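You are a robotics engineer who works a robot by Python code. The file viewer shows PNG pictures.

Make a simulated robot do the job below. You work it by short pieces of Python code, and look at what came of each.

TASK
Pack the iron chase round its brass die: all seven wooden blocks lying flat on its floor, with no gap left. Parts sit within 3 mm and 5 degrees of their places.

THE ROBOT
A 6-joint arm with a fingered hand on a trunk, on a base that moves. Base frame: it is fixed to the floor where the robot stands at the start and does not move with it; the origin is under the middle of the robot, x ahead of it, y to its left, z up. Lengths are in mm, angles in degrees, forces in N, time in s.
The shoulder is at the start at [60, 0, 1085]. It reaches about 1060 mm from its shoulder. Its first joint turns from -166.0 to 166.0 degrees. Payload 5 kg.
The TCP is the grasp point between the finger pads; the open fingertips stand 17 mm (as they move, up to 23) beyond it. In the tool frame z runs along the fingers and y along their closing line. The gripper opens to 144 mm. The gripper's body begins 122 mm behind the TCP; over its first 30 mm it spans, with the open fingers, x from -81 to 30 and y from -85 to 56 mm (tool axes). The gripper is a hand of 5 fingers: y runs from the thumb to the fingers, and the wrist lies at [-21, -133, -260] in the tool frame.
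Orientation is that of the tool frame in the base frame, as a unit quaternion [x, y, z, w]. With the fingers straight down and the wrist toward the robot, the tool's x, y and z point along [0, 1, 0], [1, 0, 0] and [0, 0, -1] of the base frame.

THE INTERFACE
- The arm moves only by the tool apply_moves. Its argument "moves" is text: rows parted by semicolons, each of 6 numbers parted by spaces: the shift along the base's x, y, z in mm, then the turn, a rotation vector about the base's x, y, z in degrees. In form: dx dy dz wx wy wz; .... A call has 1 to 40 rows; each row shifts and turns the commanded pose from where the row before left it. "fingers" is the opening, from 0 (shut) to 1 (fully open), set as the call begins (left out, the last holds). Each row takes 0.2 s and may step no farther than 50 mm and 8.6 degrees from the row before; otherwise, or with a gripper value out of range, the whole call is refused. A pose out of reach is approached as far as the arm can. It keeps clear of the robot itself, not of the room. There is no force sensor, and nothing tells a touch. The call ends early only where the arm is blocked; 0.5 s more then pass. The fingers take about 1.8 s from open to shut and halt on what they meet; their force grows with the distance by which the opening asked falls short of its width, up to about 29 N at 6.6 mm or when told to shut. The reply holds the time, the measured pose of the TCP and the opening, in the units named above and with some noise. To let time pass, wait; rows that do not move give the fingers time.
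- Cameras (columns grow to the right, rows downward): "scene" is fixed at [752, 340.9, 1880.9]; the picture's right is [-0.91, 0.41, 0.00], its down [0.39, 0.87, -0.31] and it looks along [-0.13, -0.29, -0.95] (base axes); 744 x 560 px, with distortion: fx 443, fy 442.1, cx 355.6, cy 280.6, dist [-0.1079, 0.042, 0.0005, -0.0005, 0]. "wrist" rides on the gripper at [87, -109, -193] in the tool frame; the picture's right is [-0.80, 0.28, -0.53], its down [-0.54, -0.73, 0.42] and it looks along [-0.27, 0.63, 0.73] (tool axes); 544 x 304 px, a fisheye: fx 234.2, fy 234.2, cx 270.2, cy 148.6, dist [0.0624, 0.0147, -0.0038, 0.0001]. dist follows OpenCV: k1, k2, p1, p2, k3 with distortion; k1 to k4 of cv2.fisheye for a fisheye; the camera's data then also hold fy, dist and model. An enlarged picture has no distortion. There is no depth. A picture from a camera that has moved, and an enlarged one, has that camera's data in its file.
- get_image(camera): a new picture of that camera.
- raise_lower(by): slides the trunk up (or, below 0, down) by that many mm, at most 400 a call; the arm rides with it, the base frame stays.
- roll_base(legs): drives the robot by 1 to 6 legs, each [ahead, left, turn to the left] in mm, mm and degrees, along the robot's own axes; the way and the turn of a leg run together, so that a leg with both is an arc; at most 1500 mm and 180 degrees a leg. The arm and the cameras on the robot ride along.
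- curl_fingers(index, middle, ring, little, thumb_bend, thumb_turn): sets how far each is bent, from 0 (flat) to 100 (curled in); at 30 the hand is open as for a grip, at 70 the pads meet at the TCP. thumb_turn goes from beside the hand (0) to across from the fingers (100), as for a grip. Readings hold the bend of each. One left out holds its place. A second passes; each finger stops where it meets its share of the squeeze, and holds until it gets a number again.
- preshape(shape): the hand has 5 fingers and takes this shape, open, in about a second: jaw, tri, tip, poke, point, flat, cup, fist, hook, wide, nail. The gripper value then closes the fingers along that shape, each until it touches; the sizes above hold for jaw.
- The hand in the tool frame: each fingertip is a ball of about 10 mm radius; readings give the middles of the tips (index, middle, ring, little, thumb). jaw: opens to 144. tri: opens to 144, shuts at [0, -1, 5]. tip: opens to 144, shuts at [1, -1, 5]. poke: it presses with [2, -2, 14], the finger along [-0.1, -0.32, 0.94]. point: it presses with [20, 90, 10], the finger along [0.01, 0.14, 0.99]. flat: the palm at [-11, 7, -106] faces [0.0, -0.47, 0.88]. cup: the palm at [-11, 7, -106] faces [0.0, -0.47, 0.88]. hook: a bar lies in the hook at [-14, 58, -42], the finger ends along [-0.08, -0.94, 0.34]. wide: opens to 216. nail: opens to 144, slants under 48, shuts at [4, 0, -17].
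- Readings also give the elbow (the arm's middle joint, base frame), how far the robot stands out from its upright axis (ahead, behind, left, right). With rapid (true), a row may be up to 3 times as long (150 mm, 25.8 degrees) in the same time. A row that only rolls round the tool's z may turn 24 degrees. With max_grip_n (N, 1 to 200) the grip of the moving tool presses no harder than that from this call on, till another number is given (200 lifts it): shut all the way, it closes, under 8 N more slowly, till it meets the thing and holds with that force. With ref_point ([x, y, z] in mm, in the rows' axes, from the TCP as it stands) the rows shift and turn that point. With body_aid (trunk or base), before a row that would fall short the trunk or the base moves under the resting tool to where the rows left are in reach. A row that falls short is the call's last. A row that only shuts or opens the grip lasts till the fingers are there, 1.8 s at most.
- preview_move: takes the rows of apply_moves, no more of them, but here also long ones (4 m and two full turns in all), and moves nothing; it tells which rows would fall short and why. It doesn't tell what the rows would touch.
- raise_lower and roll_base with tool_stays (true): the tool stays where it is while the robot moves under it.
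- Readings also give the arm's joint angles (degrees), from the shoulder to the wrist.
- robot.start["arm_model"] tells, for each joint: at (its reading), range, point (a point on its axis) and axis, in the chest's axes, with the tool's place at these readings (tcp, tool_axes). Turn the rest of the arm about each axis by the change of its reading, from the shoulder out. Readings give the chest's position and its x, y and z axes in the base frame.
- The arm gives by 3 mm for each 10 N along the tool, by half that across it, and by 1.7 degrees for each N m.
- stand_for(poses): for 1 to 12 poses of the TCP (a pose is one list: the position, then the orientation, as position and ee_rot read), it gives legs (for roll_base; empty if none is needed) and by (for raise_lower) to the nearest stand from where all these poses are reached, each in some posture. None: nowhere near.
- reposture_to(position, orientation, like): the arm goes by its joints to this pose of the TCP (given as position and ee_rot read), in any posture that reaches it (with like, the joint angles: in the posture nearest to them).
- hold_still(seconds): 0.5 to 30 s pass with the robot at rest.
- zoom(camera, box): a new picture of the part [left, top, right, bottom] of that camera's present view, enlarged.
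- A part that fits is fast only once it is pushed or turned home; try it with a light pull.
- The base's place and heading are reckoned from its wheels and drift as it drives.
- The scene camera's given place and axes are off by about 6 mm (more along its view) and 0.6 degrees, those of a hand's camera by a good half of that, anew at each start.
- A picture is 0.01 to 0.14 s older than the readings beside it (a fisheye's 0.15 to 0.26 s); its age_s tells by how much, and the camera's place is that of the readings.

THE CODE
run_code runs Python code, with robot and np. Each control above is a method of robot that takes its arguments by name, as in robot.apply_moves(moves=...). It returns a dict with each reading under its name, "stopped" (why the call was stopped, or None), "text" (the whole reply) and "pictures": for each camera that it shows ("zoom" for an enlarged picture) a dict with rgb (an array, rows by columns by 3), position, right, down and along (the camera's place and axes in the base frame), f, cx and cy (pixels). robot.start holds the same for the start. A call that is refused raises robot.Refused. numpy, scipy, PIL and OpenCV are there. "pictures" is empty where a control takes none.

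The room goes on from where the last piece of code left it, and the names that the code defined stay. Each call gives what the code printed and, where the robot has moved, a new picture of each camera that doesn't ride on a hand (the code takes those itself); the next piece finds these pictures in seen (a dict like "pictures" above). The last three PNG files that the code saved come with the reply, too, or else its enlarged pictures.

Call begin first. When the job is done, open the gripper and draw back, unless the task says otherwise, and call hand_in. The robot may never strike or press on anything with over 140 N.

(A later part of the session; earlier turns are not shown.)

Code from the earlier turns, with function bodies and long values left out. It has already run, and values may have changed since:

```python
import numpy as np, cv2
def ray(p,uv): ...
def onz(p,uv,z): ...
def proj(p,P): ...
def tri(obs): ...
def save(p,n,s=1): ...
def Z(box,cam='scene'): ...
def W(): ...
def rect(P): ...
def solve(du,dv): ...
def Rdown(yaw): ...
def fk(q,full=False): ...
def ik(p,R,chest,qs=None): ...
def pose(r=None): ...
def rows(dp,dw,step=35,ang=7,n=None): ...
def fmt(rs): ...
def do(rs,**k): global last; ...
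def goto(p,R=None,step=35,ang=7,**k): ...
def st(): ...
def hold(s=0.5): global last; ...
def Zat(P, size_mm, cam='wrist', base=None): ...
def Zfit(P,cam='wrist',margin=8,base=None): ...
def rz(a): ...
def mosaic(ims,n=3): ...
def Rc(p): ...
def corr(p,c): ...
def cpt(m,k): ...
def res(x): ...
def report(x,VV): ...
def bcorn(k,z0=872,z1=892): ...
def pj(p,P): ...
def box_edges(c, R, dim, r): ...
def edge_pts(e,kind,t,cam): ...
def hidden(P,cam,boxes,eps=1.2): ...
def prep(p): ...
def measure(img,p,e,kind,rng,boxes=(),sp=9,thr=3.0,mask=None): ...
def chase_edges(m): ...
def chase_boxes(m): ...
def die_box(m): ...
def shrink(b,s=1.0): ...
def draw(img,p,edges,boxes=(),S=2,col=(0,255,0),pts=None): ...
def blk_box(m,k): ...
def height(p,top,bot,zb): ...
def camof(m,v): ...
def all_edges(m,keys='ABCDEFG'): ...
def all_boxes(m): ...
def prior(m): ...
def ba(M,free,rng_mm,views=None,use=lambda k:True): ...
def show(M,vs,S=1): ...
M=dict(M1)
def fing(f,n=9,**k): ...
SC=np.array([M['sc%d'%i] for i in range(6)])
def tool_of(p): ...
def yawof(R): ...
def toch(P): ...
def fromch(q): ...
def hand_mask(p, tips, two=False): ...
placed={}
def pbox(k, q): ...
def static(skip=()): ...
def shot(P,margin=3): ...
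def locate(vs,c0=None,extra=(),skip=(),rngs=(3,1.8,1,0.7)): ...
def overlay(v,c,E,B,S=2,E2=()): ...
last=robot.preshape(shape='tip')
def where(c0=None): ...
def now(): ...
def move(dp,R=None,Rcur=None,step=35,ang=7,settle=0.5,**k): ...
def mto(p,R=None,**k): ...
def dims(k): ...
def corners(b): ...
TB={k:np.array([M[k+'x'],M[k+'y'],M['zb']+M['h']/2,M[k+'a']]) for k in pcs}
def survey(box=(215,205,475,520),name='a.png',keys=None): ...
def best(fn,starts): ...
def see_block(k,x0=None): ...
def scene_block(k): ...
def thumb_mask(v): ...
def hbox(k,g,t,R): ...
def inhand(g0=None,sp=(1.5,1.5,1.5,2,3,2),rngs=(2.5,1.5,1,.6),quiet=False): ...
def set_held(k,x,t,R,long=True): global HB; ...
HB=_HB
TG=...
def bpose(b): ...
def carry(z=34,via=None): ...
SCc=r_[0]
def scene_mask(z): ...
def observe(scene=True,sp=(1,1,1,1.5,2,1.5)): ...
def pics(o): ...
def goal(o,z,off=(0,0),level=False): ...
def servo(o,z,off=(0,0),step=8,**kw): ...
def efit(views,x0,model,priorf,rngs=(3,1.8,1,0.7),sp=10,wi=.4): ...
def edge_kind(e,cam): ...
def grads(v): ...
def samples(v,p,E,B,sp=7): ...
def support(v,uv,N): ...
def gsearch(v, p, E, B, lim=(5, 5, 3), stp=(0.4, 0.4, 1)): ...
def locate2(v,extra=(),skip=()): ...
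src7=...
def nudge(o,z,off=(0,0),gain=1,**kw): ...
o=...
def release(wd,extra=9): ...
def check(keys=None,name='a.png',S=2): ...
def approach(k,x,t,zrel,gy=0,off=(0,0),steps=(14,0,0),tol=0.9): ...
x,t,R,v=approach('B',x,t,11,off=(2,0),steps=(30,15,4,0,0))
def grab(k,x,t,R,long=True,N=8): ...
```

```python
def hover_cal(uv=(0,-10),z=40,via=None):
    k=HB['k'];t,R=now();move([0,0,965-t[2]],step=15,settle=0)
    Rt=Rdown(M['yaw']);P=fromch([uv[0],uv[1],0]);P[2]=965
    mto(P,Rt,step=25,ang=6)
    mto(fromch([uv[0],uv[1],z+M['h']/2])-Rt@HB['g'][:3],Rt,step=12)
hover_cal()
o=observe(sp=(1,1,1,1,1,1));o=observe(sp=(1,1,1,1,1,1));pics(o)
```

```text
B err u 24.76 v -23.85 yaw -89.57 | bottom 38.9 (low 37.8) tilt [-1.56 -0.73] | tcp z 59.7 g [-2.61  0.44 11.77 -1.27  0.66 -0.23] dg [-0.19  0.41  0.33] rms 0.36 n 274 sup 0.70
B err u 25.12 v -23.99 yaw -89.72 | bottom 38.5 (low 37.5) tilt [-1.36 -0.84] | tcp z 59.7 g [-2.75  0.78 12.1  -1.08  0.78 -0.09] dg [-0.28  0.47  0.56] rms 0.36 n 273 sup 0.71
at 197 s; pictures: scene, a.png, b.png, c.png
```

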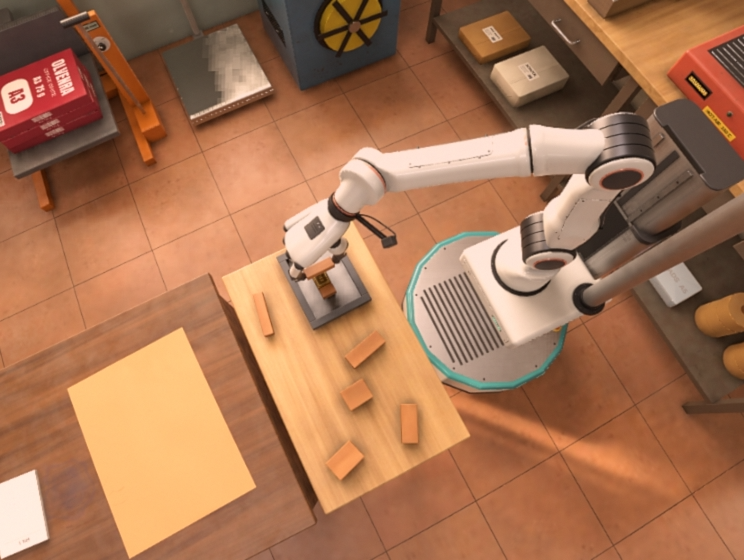

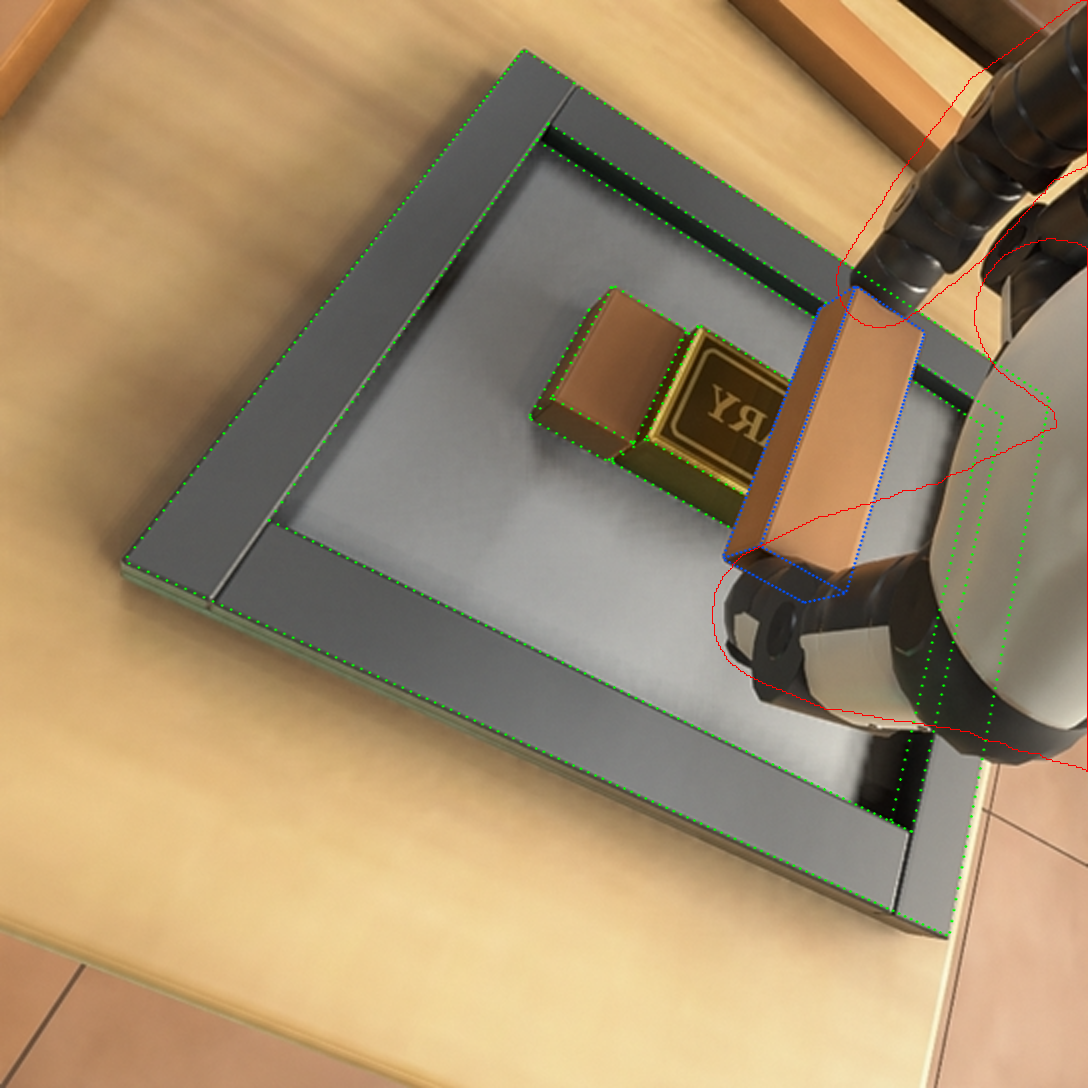

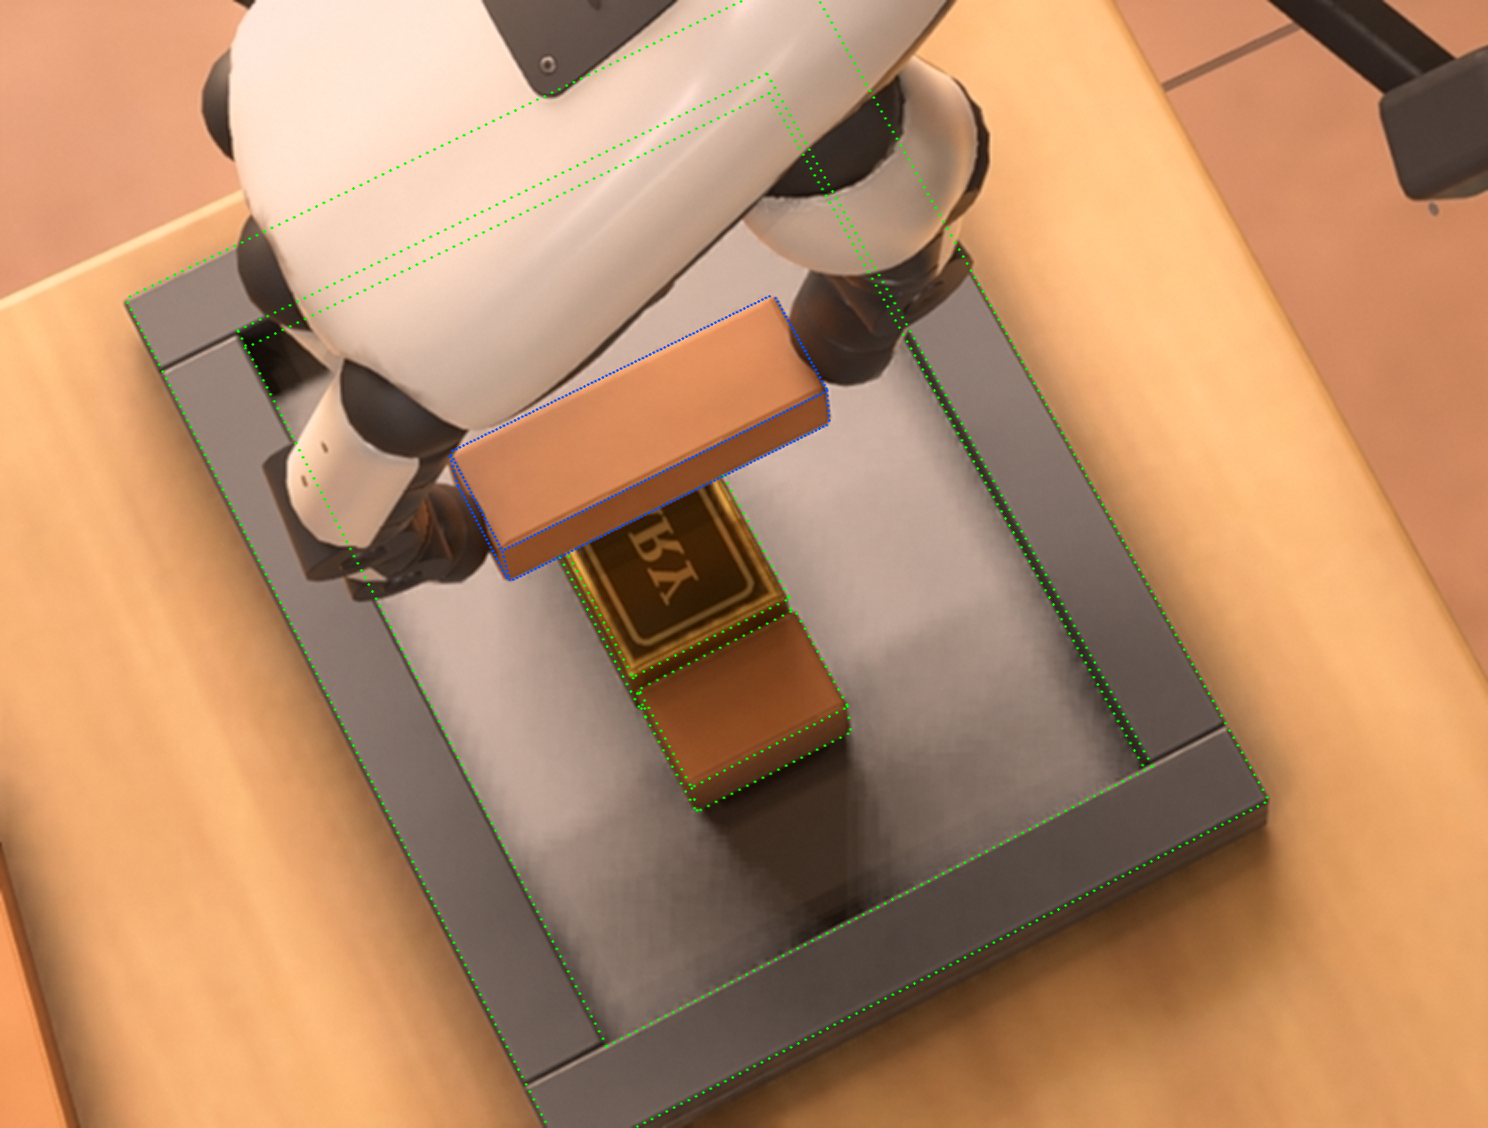

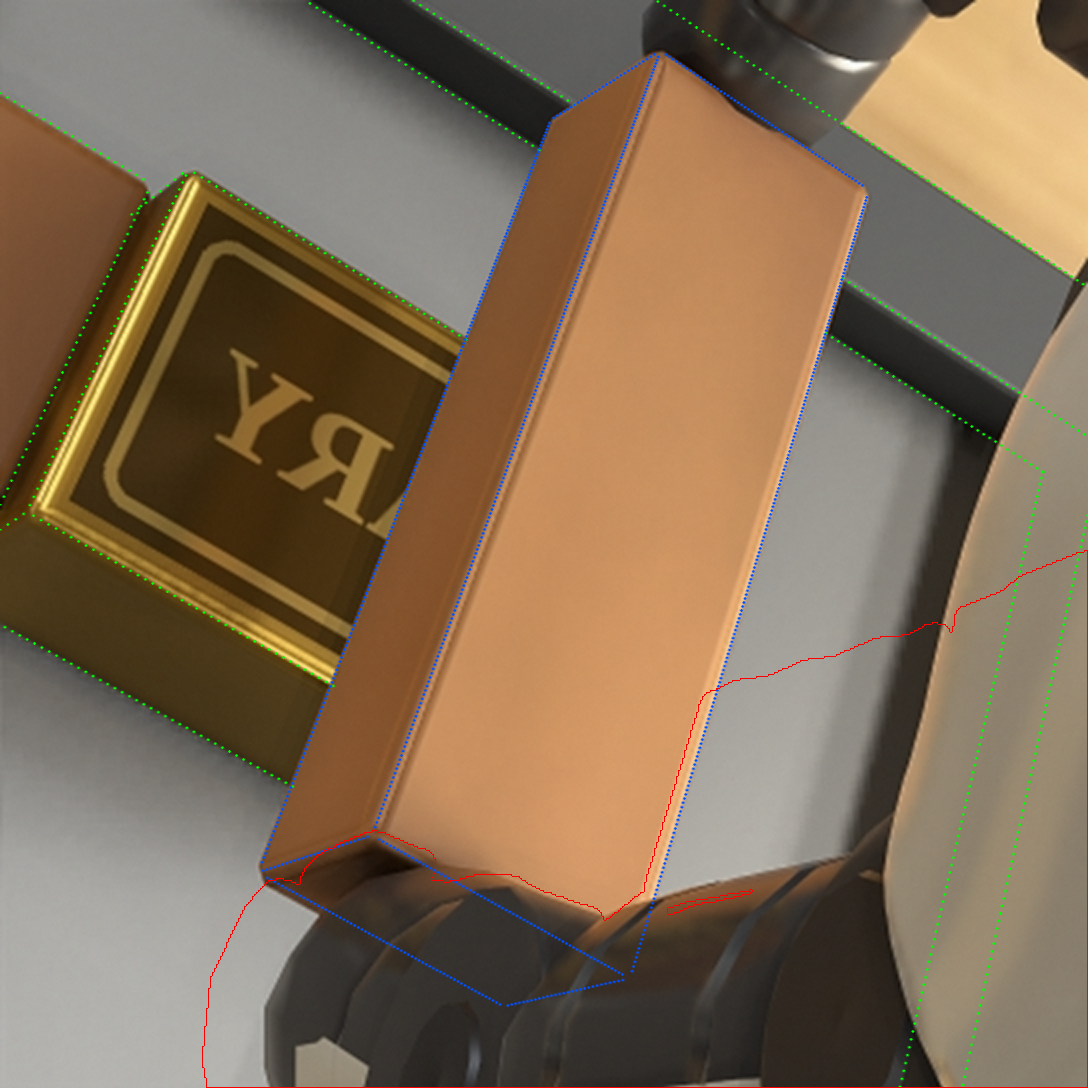

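```python
src7=src7.replace("k=HB['k'];g0=HB['g'];g,vb=inhand(quiet=True,sp=sp)","k=HB['k'];g0=HB.get('anchor',HB['g']);g,vb=inhand(g0=g0,quiet=True,sp=sp)");exec(src7)
def pics(o):
    save(o['ov'],'a.png');save(o['bov'],'c.png')
    if 'sov' in o: save(o['sov'],'b.png')
HB['anchor']=np.array([-2.68,0.6,11.95,-1.15,0.7,-0.15]);SP=(.3,.3,.3,.4,.7,.5)
TG['B']=(-23.6,12.0,90)
Rt=Rdown(M['yaw']+90)
move([0,0,15]);mto(fromch([-26,12,50+9])-Rt@HB['g'][:3],Rt,step=20,ang=6);st()
o=observe(scene=False,sp=SP)
o=servo(o,28,off=(-2.5,0),scene=False,sp=SP)
z=Z([266,232,390,326]);z['cam']='scene';E_,B_=static();save(overlay(z,SCc,E_,B_,E2=box_edges(*o['hb'],.9)),'b.png');pics(o)
```

```text
pos [673.   10.  939.8] yaw 93.90 z [-0.0019, -0.0021, -1.0] w 66.1 q [28.2, 22.8, 0.0, 80.5, -10.2, 120.1, -164.8]
B err u -0.65 v -2.78 yaw -0.08 | bottom 50.8 (low 50.2) tilt [ 0.65 -0.72] | tcp z 71.9 g [-2.62  0.4  12.09 -1.03  0.53 -0.09] dg [0. 0. 0.] rms 0.41 n 240 sup 0.62
B err u -2.76 v 1.04 yaw 0.08 | bottom 28.0 (low 27.2) tilt [ 0.17 -1.36] | tcp z 49.1 g [-2.6   0.53 12.01 -1.19  0.23 -0.15] dg [0. 0. 0.] rms 0.42 n 220 sup 0.57
at 204 s; pictures: scene, b.png, a.png, c.png
```

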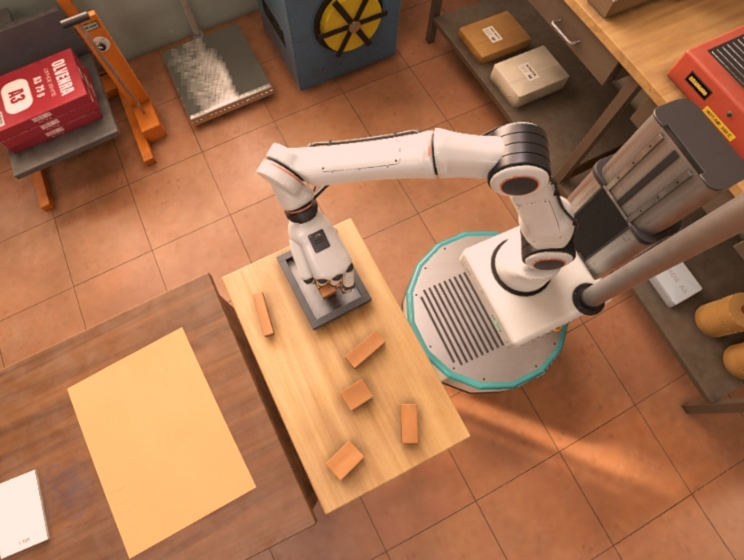

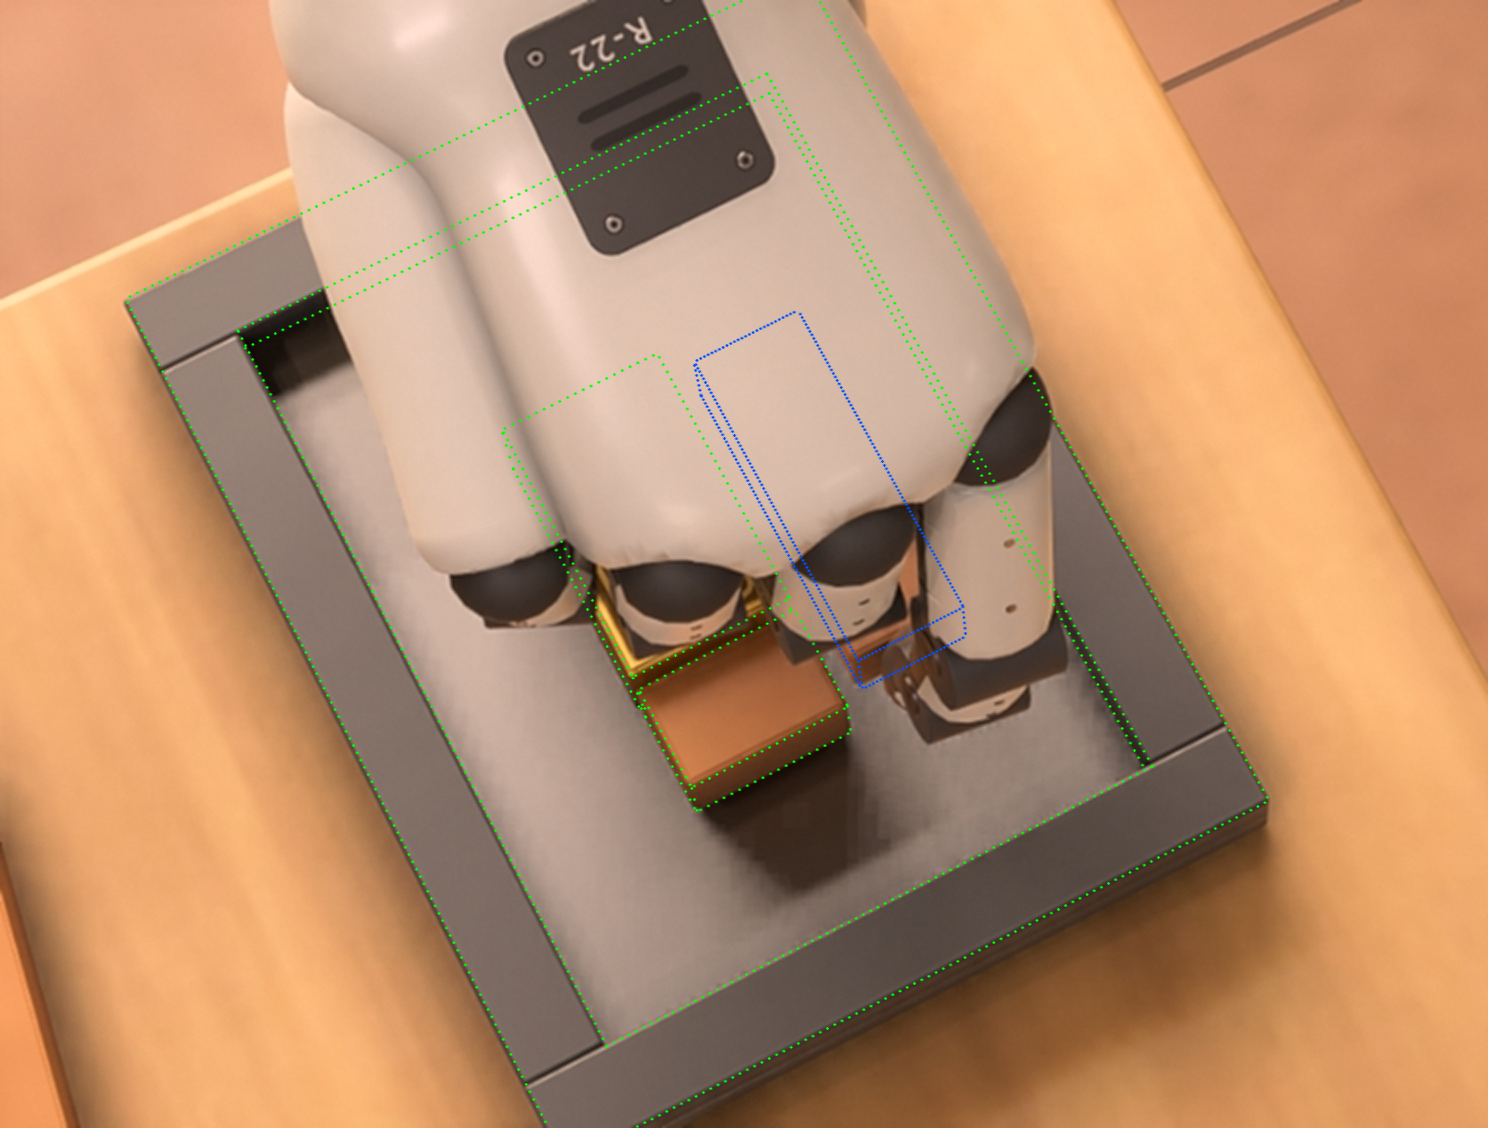

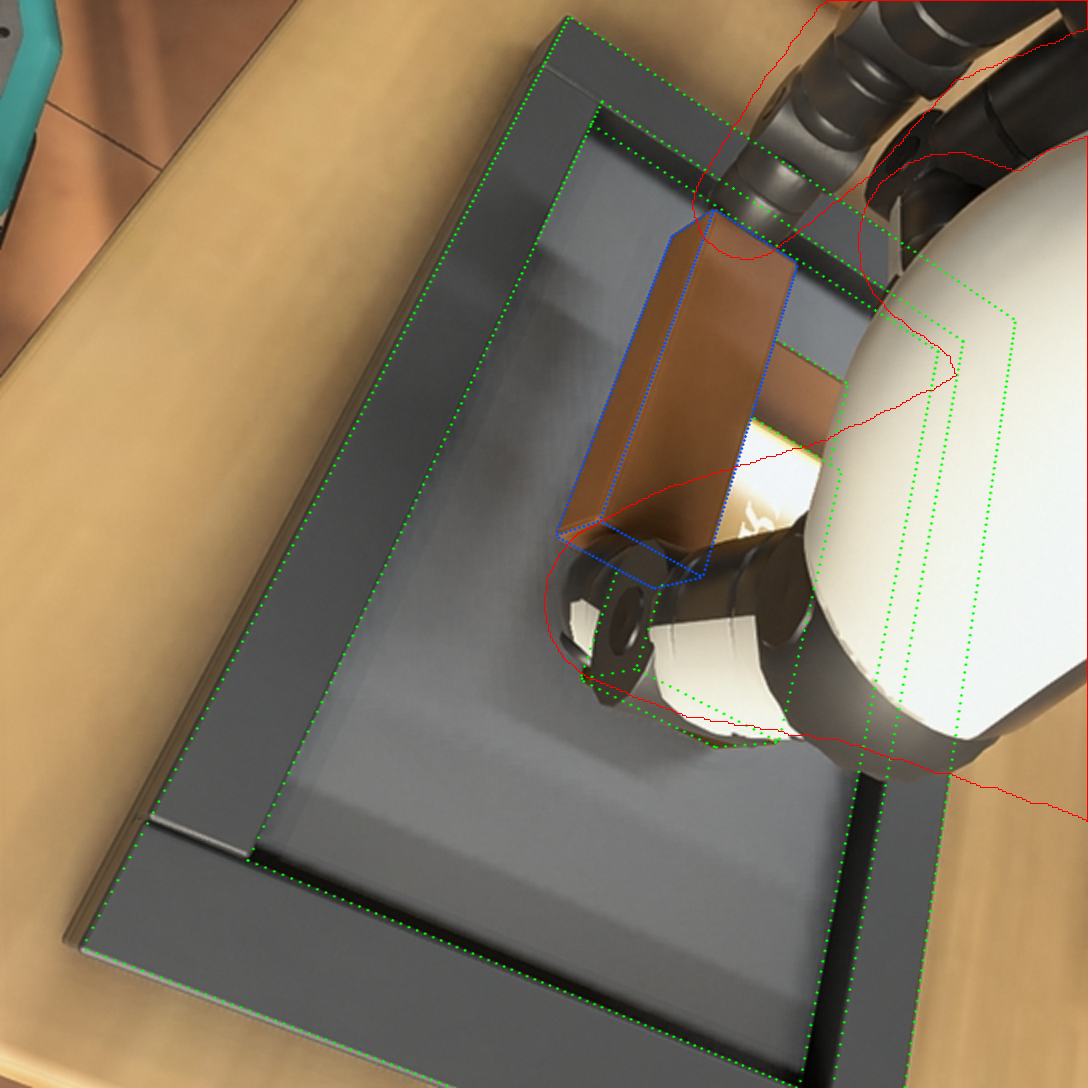

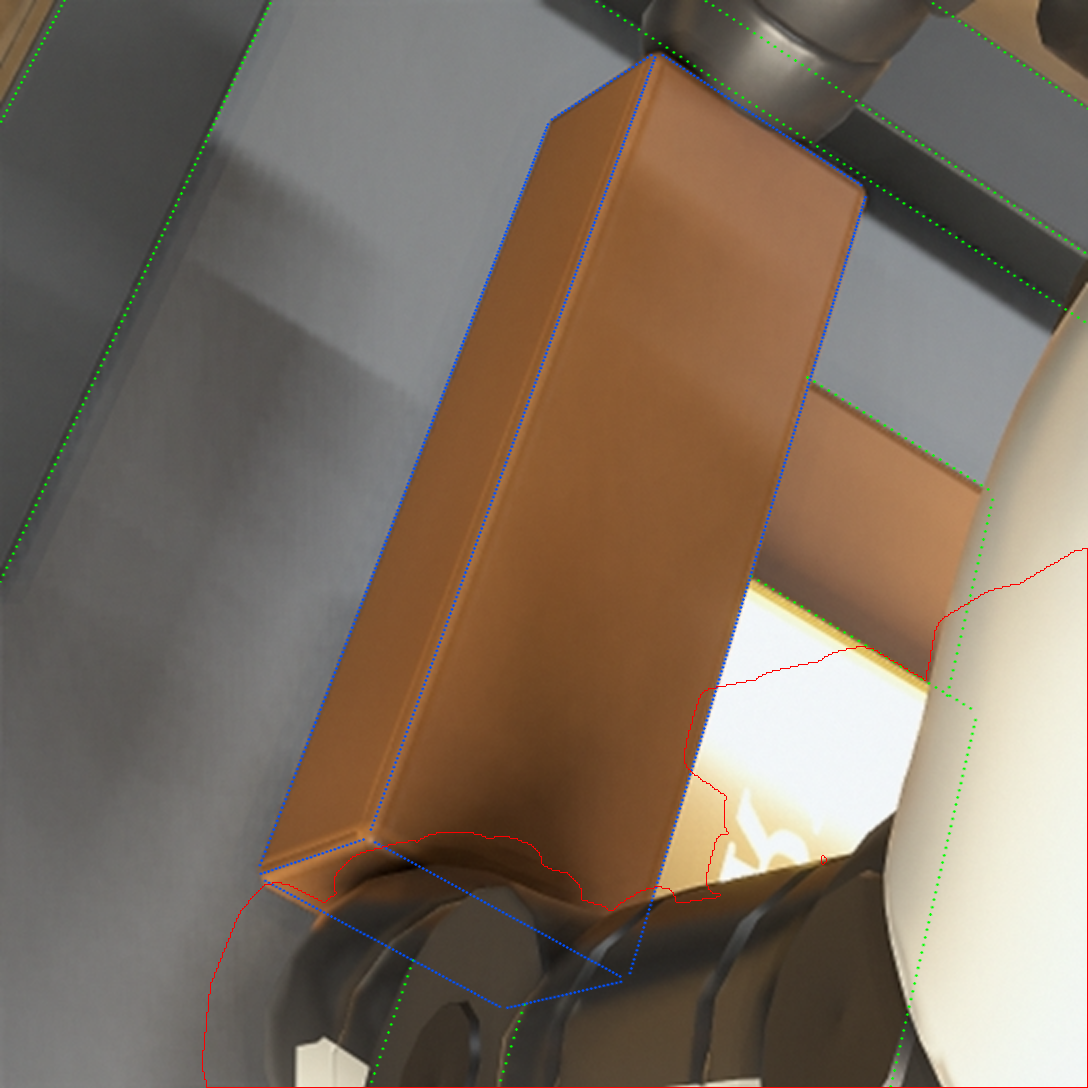

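```python
o=nudge(o,14,off=(-2.5,0),scene=False,sp=SP)
o=nudge(o,5,off=(-2,0),scene=False,sp=SP)
o=nudge(o,1.6,off=(-1,0),scene=False,sp=SP)
def sview(o,box=(305,270,365,315),S=2,name='b.png'):
    z=Z(box);z['cam']='scene';E_,B_=static();save(overlay(z,SCc,E_,B_,S=S,E2=box_edges(*o['hb'],.9)),name);return z
sview(o);pics(o)
```

```text
B err u -3.86 v -1.60 yaw 0.10 | bottom 13.1 (low 12.2) tilt [ 0.28 -1.41] | tcp z 34.1 g [-2.62  0.48 11.96 -1.2   0.39 -0.23] dg [0. 0. 0.] rms 0.42 n 200 sup 0.57
B err u -1.36 v 0.44 yaw 0.06 | bottom 4.9 (low 4.0) tilt [ 0.17 -1.34] | tcp z 25.9 g [-2.61  0.51 11.98 -1.13  0.19 -0.13] dg [0. 0. 0.] rms 0.39 n 202 sup 0.58
B err u -1.42 v 0.59 yaw -0.09 | bottom 1.9 (low 1.1) tilt [ 0.01 -1.29] | tcp z 23.0 g [-2.59  0.57 12.04 -1.14  0.04 -0.05] dg [0. 0. 0.] rms 0.35 n 201 sup 0.56
at 208 s; pictures: scene, b.png, a.png, c.png
```

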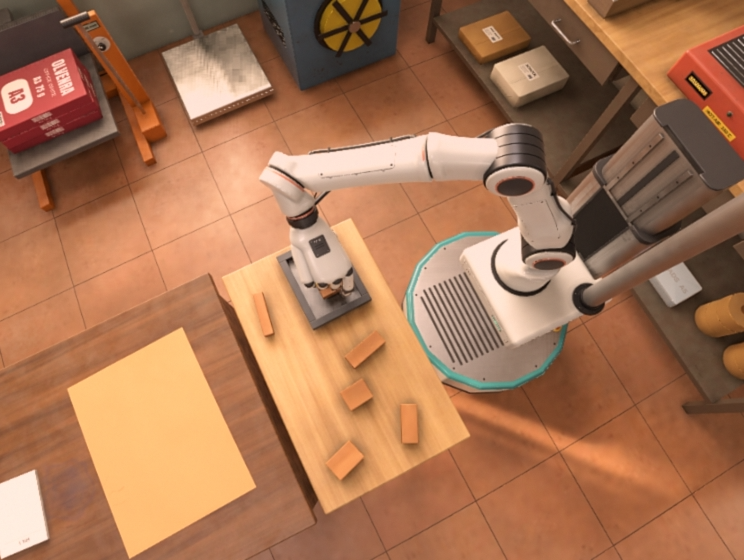

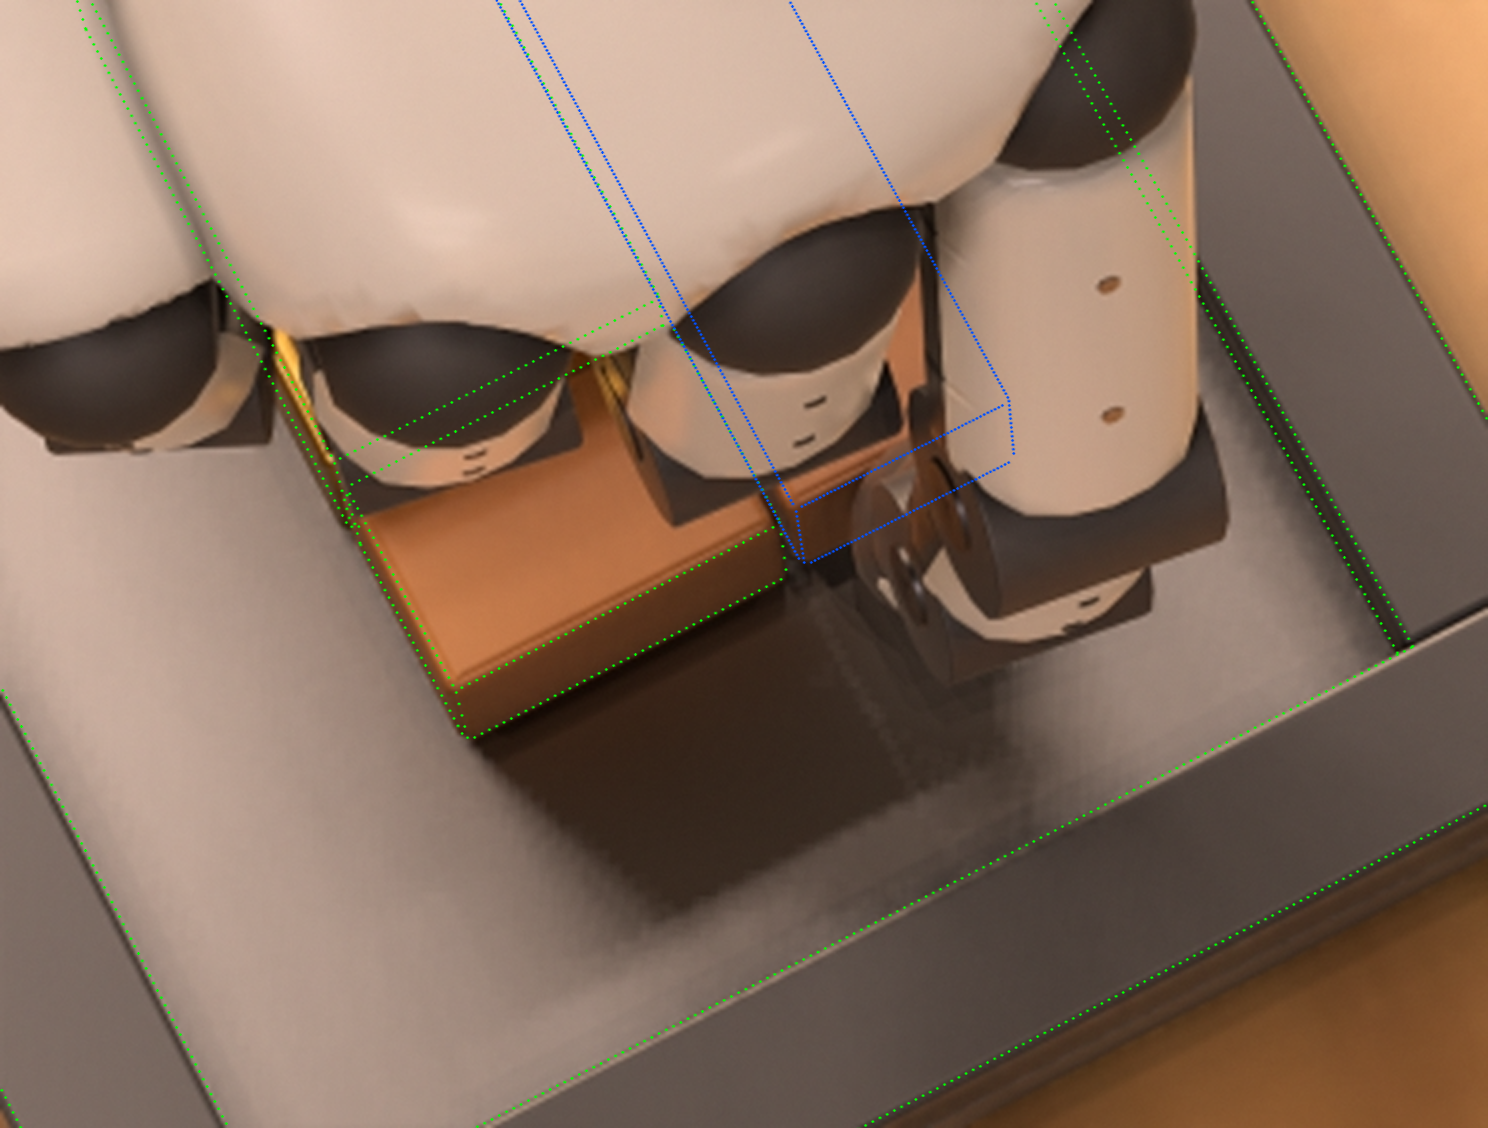

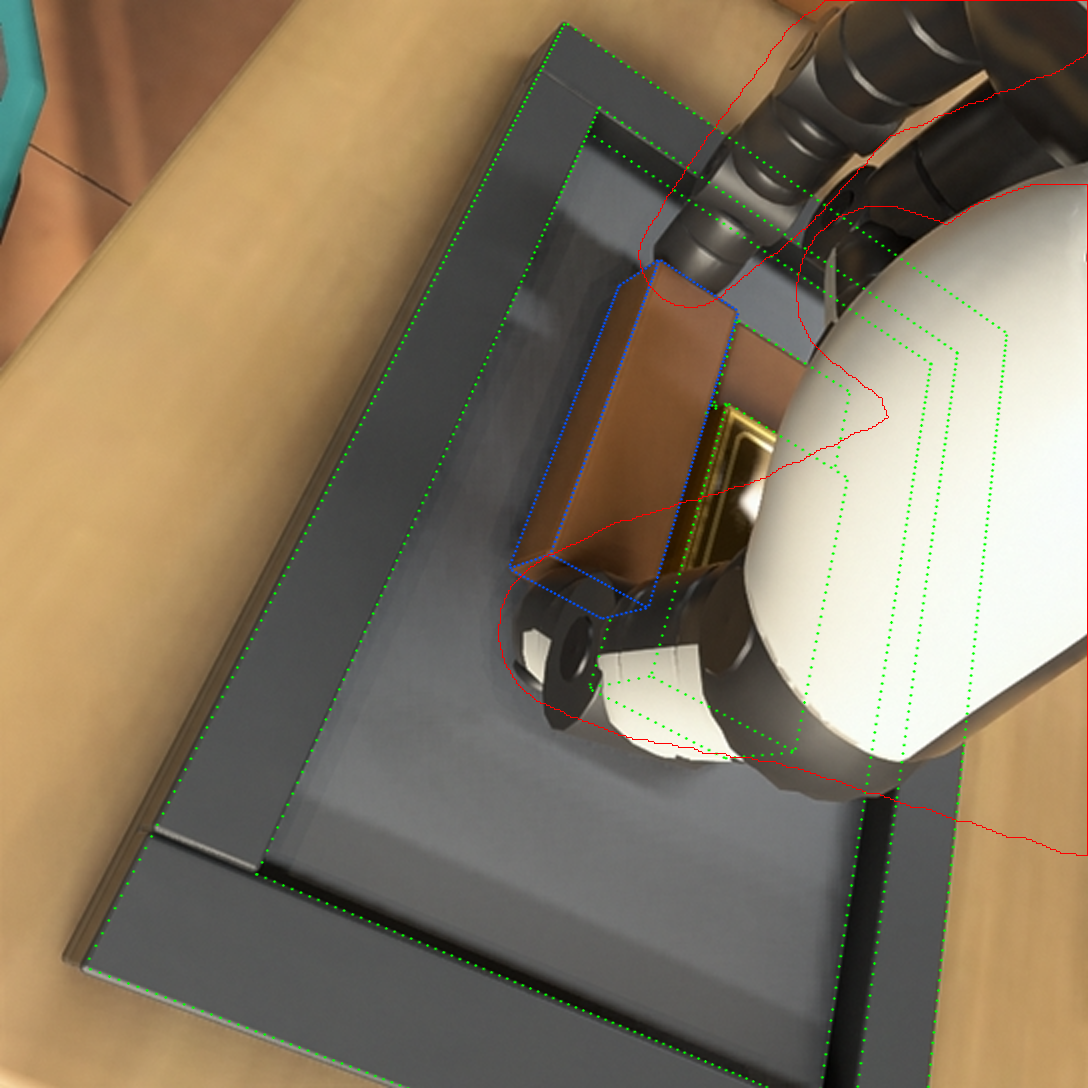

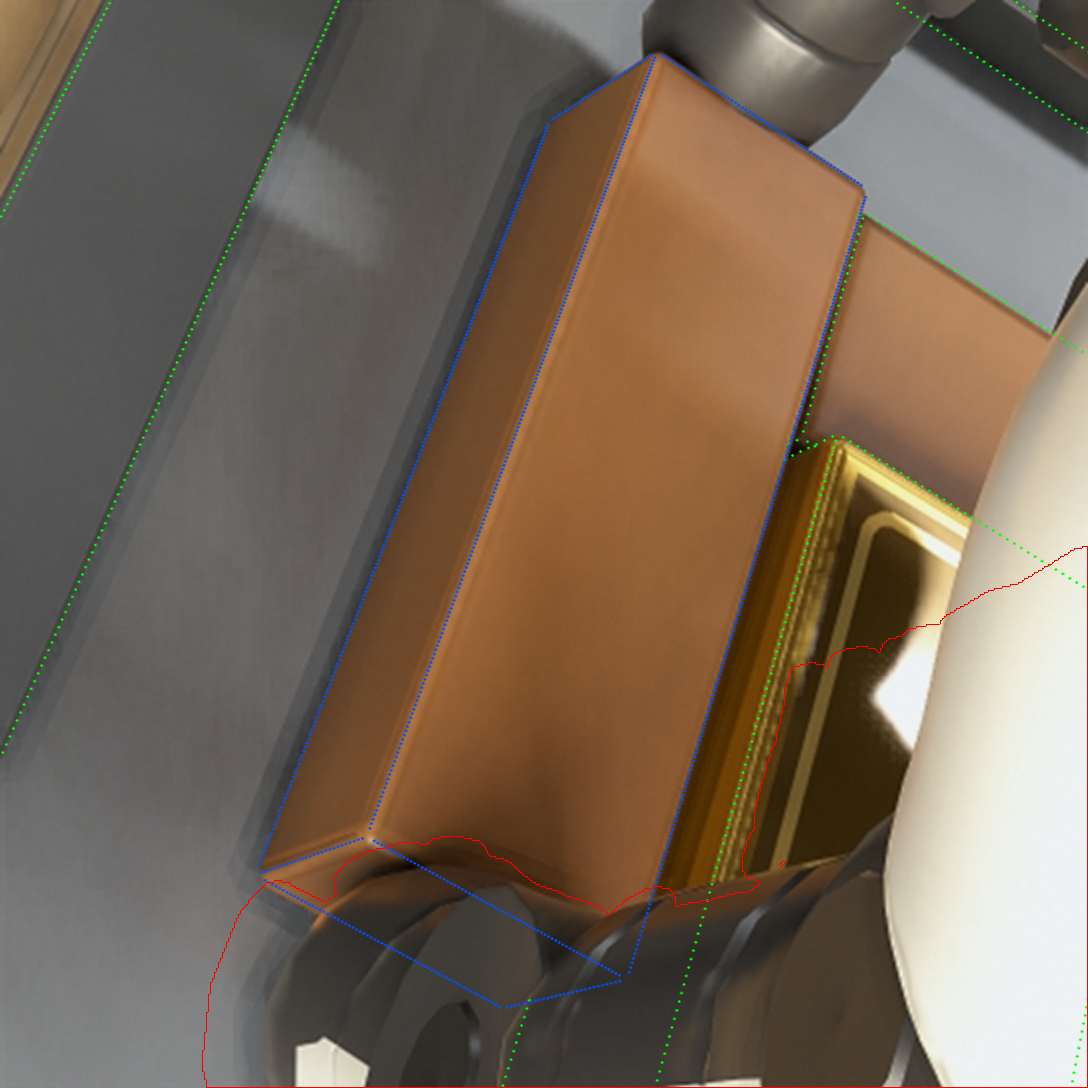

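```python
for i in range(5):
    o=nudge(o,0.9,off=(0.3,-0.2),scene=False,sp=SP)
    if o['e'][0]>-0.15 and -0.7<o['e'][1]<0.2 and o['z']<1.4: break
sview(o);save(o['bov'],'c.png')
```

```text
B err u 0.04 v -1.10 yaw -0.09 | bottom 1.1 (low 0.3) tilt [-0.09 -1.32] | tcp z 22.3 g [-2.6   0.54 12.12 -1.19 -0.15 -0.03] dg [0. 0. 0.] rms 0.44 n 209 sup 0.55
B err u 0.30 v -0.10 yaw -0.04 | bottom 1.1 (low 0.3) tilt [-0.13 -1.3 ] | tcp z 22.3 g [-2.52  0.53 12.15 -1.16 -0.15 -0.1 ] dg [0. 0. 0.] rms 0.38 n 209 sup 0.57
at 210 s; pictures: scene, b.png, c.png
```

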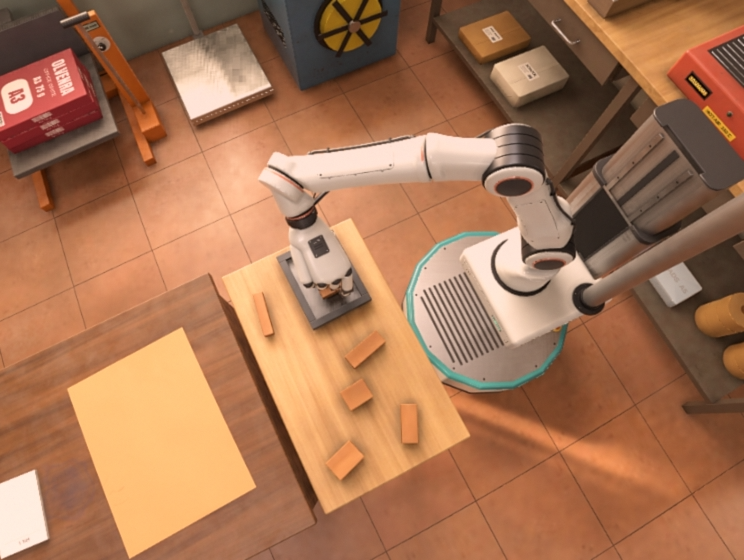

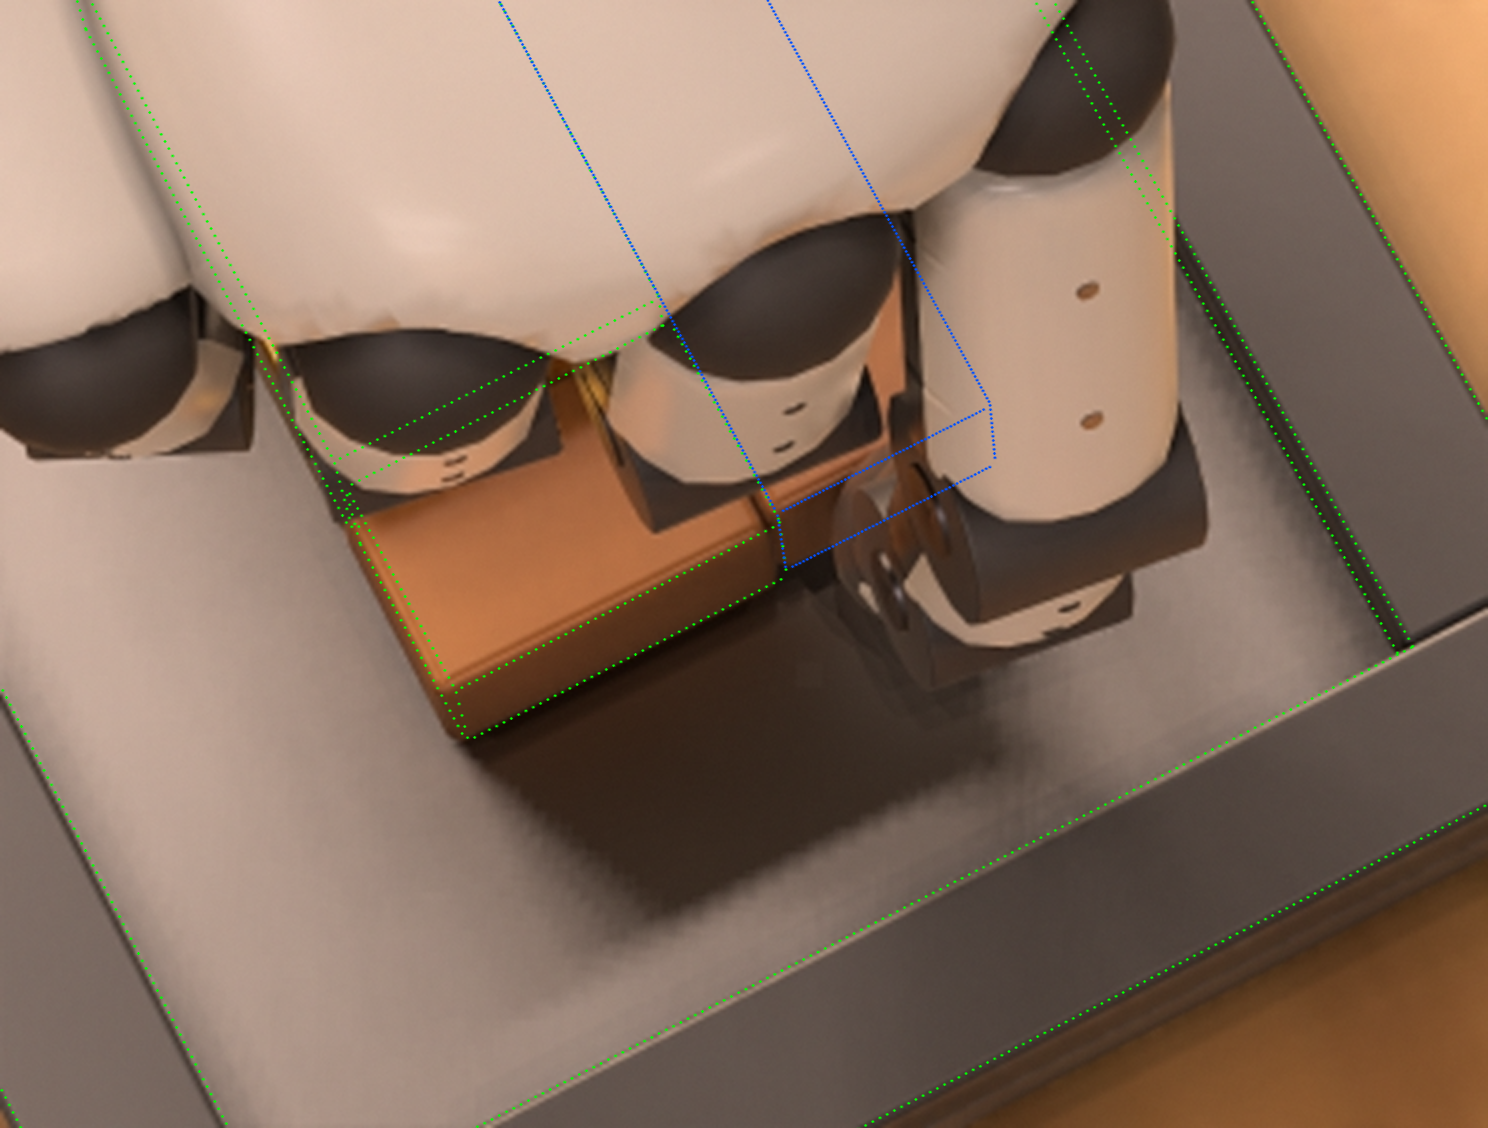

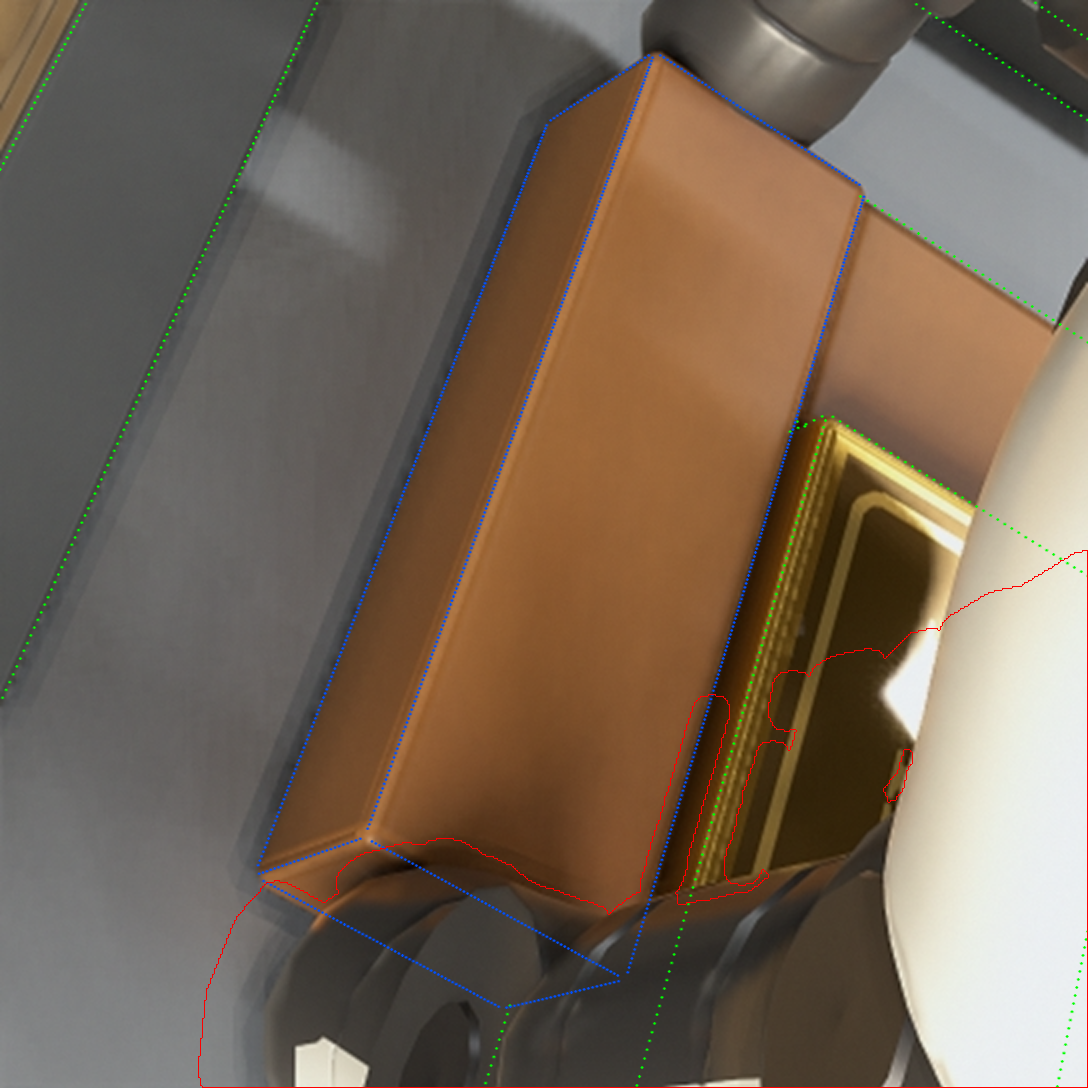

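```python
release(70.5)
move([-0.7,0,4],step=4,settle=0);move([0,0,66],step=10)
placed['B']=np.array(TG['B'])+o['e']
fing((82.3+20)/144,5)
mto([670,220,965],Rdown(75))
mto(TB['F'][:3]+[0,0,60],Rdown(TB['F'][3]));st()
z=check()
x,t,R,v=see_block('F');save(v['ov'],'b.png')
```

```text
released 79.2 [0.3, 49.5, 6.3] [0.4, -51.5, 3.2]
pos [658.1 389.4 929. ] yaw 66.57 z [-0.0078, 0.0016, -1.0] w 100.8 q [-13.2, 1.9, 0.0, 109.1, 21.8, 60.6, -88.9]
E [ 5.54 35.63 -0.53] vs target [-0.46 -0.17 -0.53] sd [0.09 0.08 0.43] rms 0.35 n 38
B [-23.92  11.25  89.16] vs target [-0.32 -0.75 -0.84] sd [0.1  0.12 0.29] rms 0.51 n 50
block F [655.73 390.1  869.52  66.7 ] sd [0.17 0.1  0.36 0.15] rms 0.35 n 150 | in tool [ 2.3   1.32 59.23] dyaw 0.17
at 222 s; pictures: scene, a.png, b.png
```

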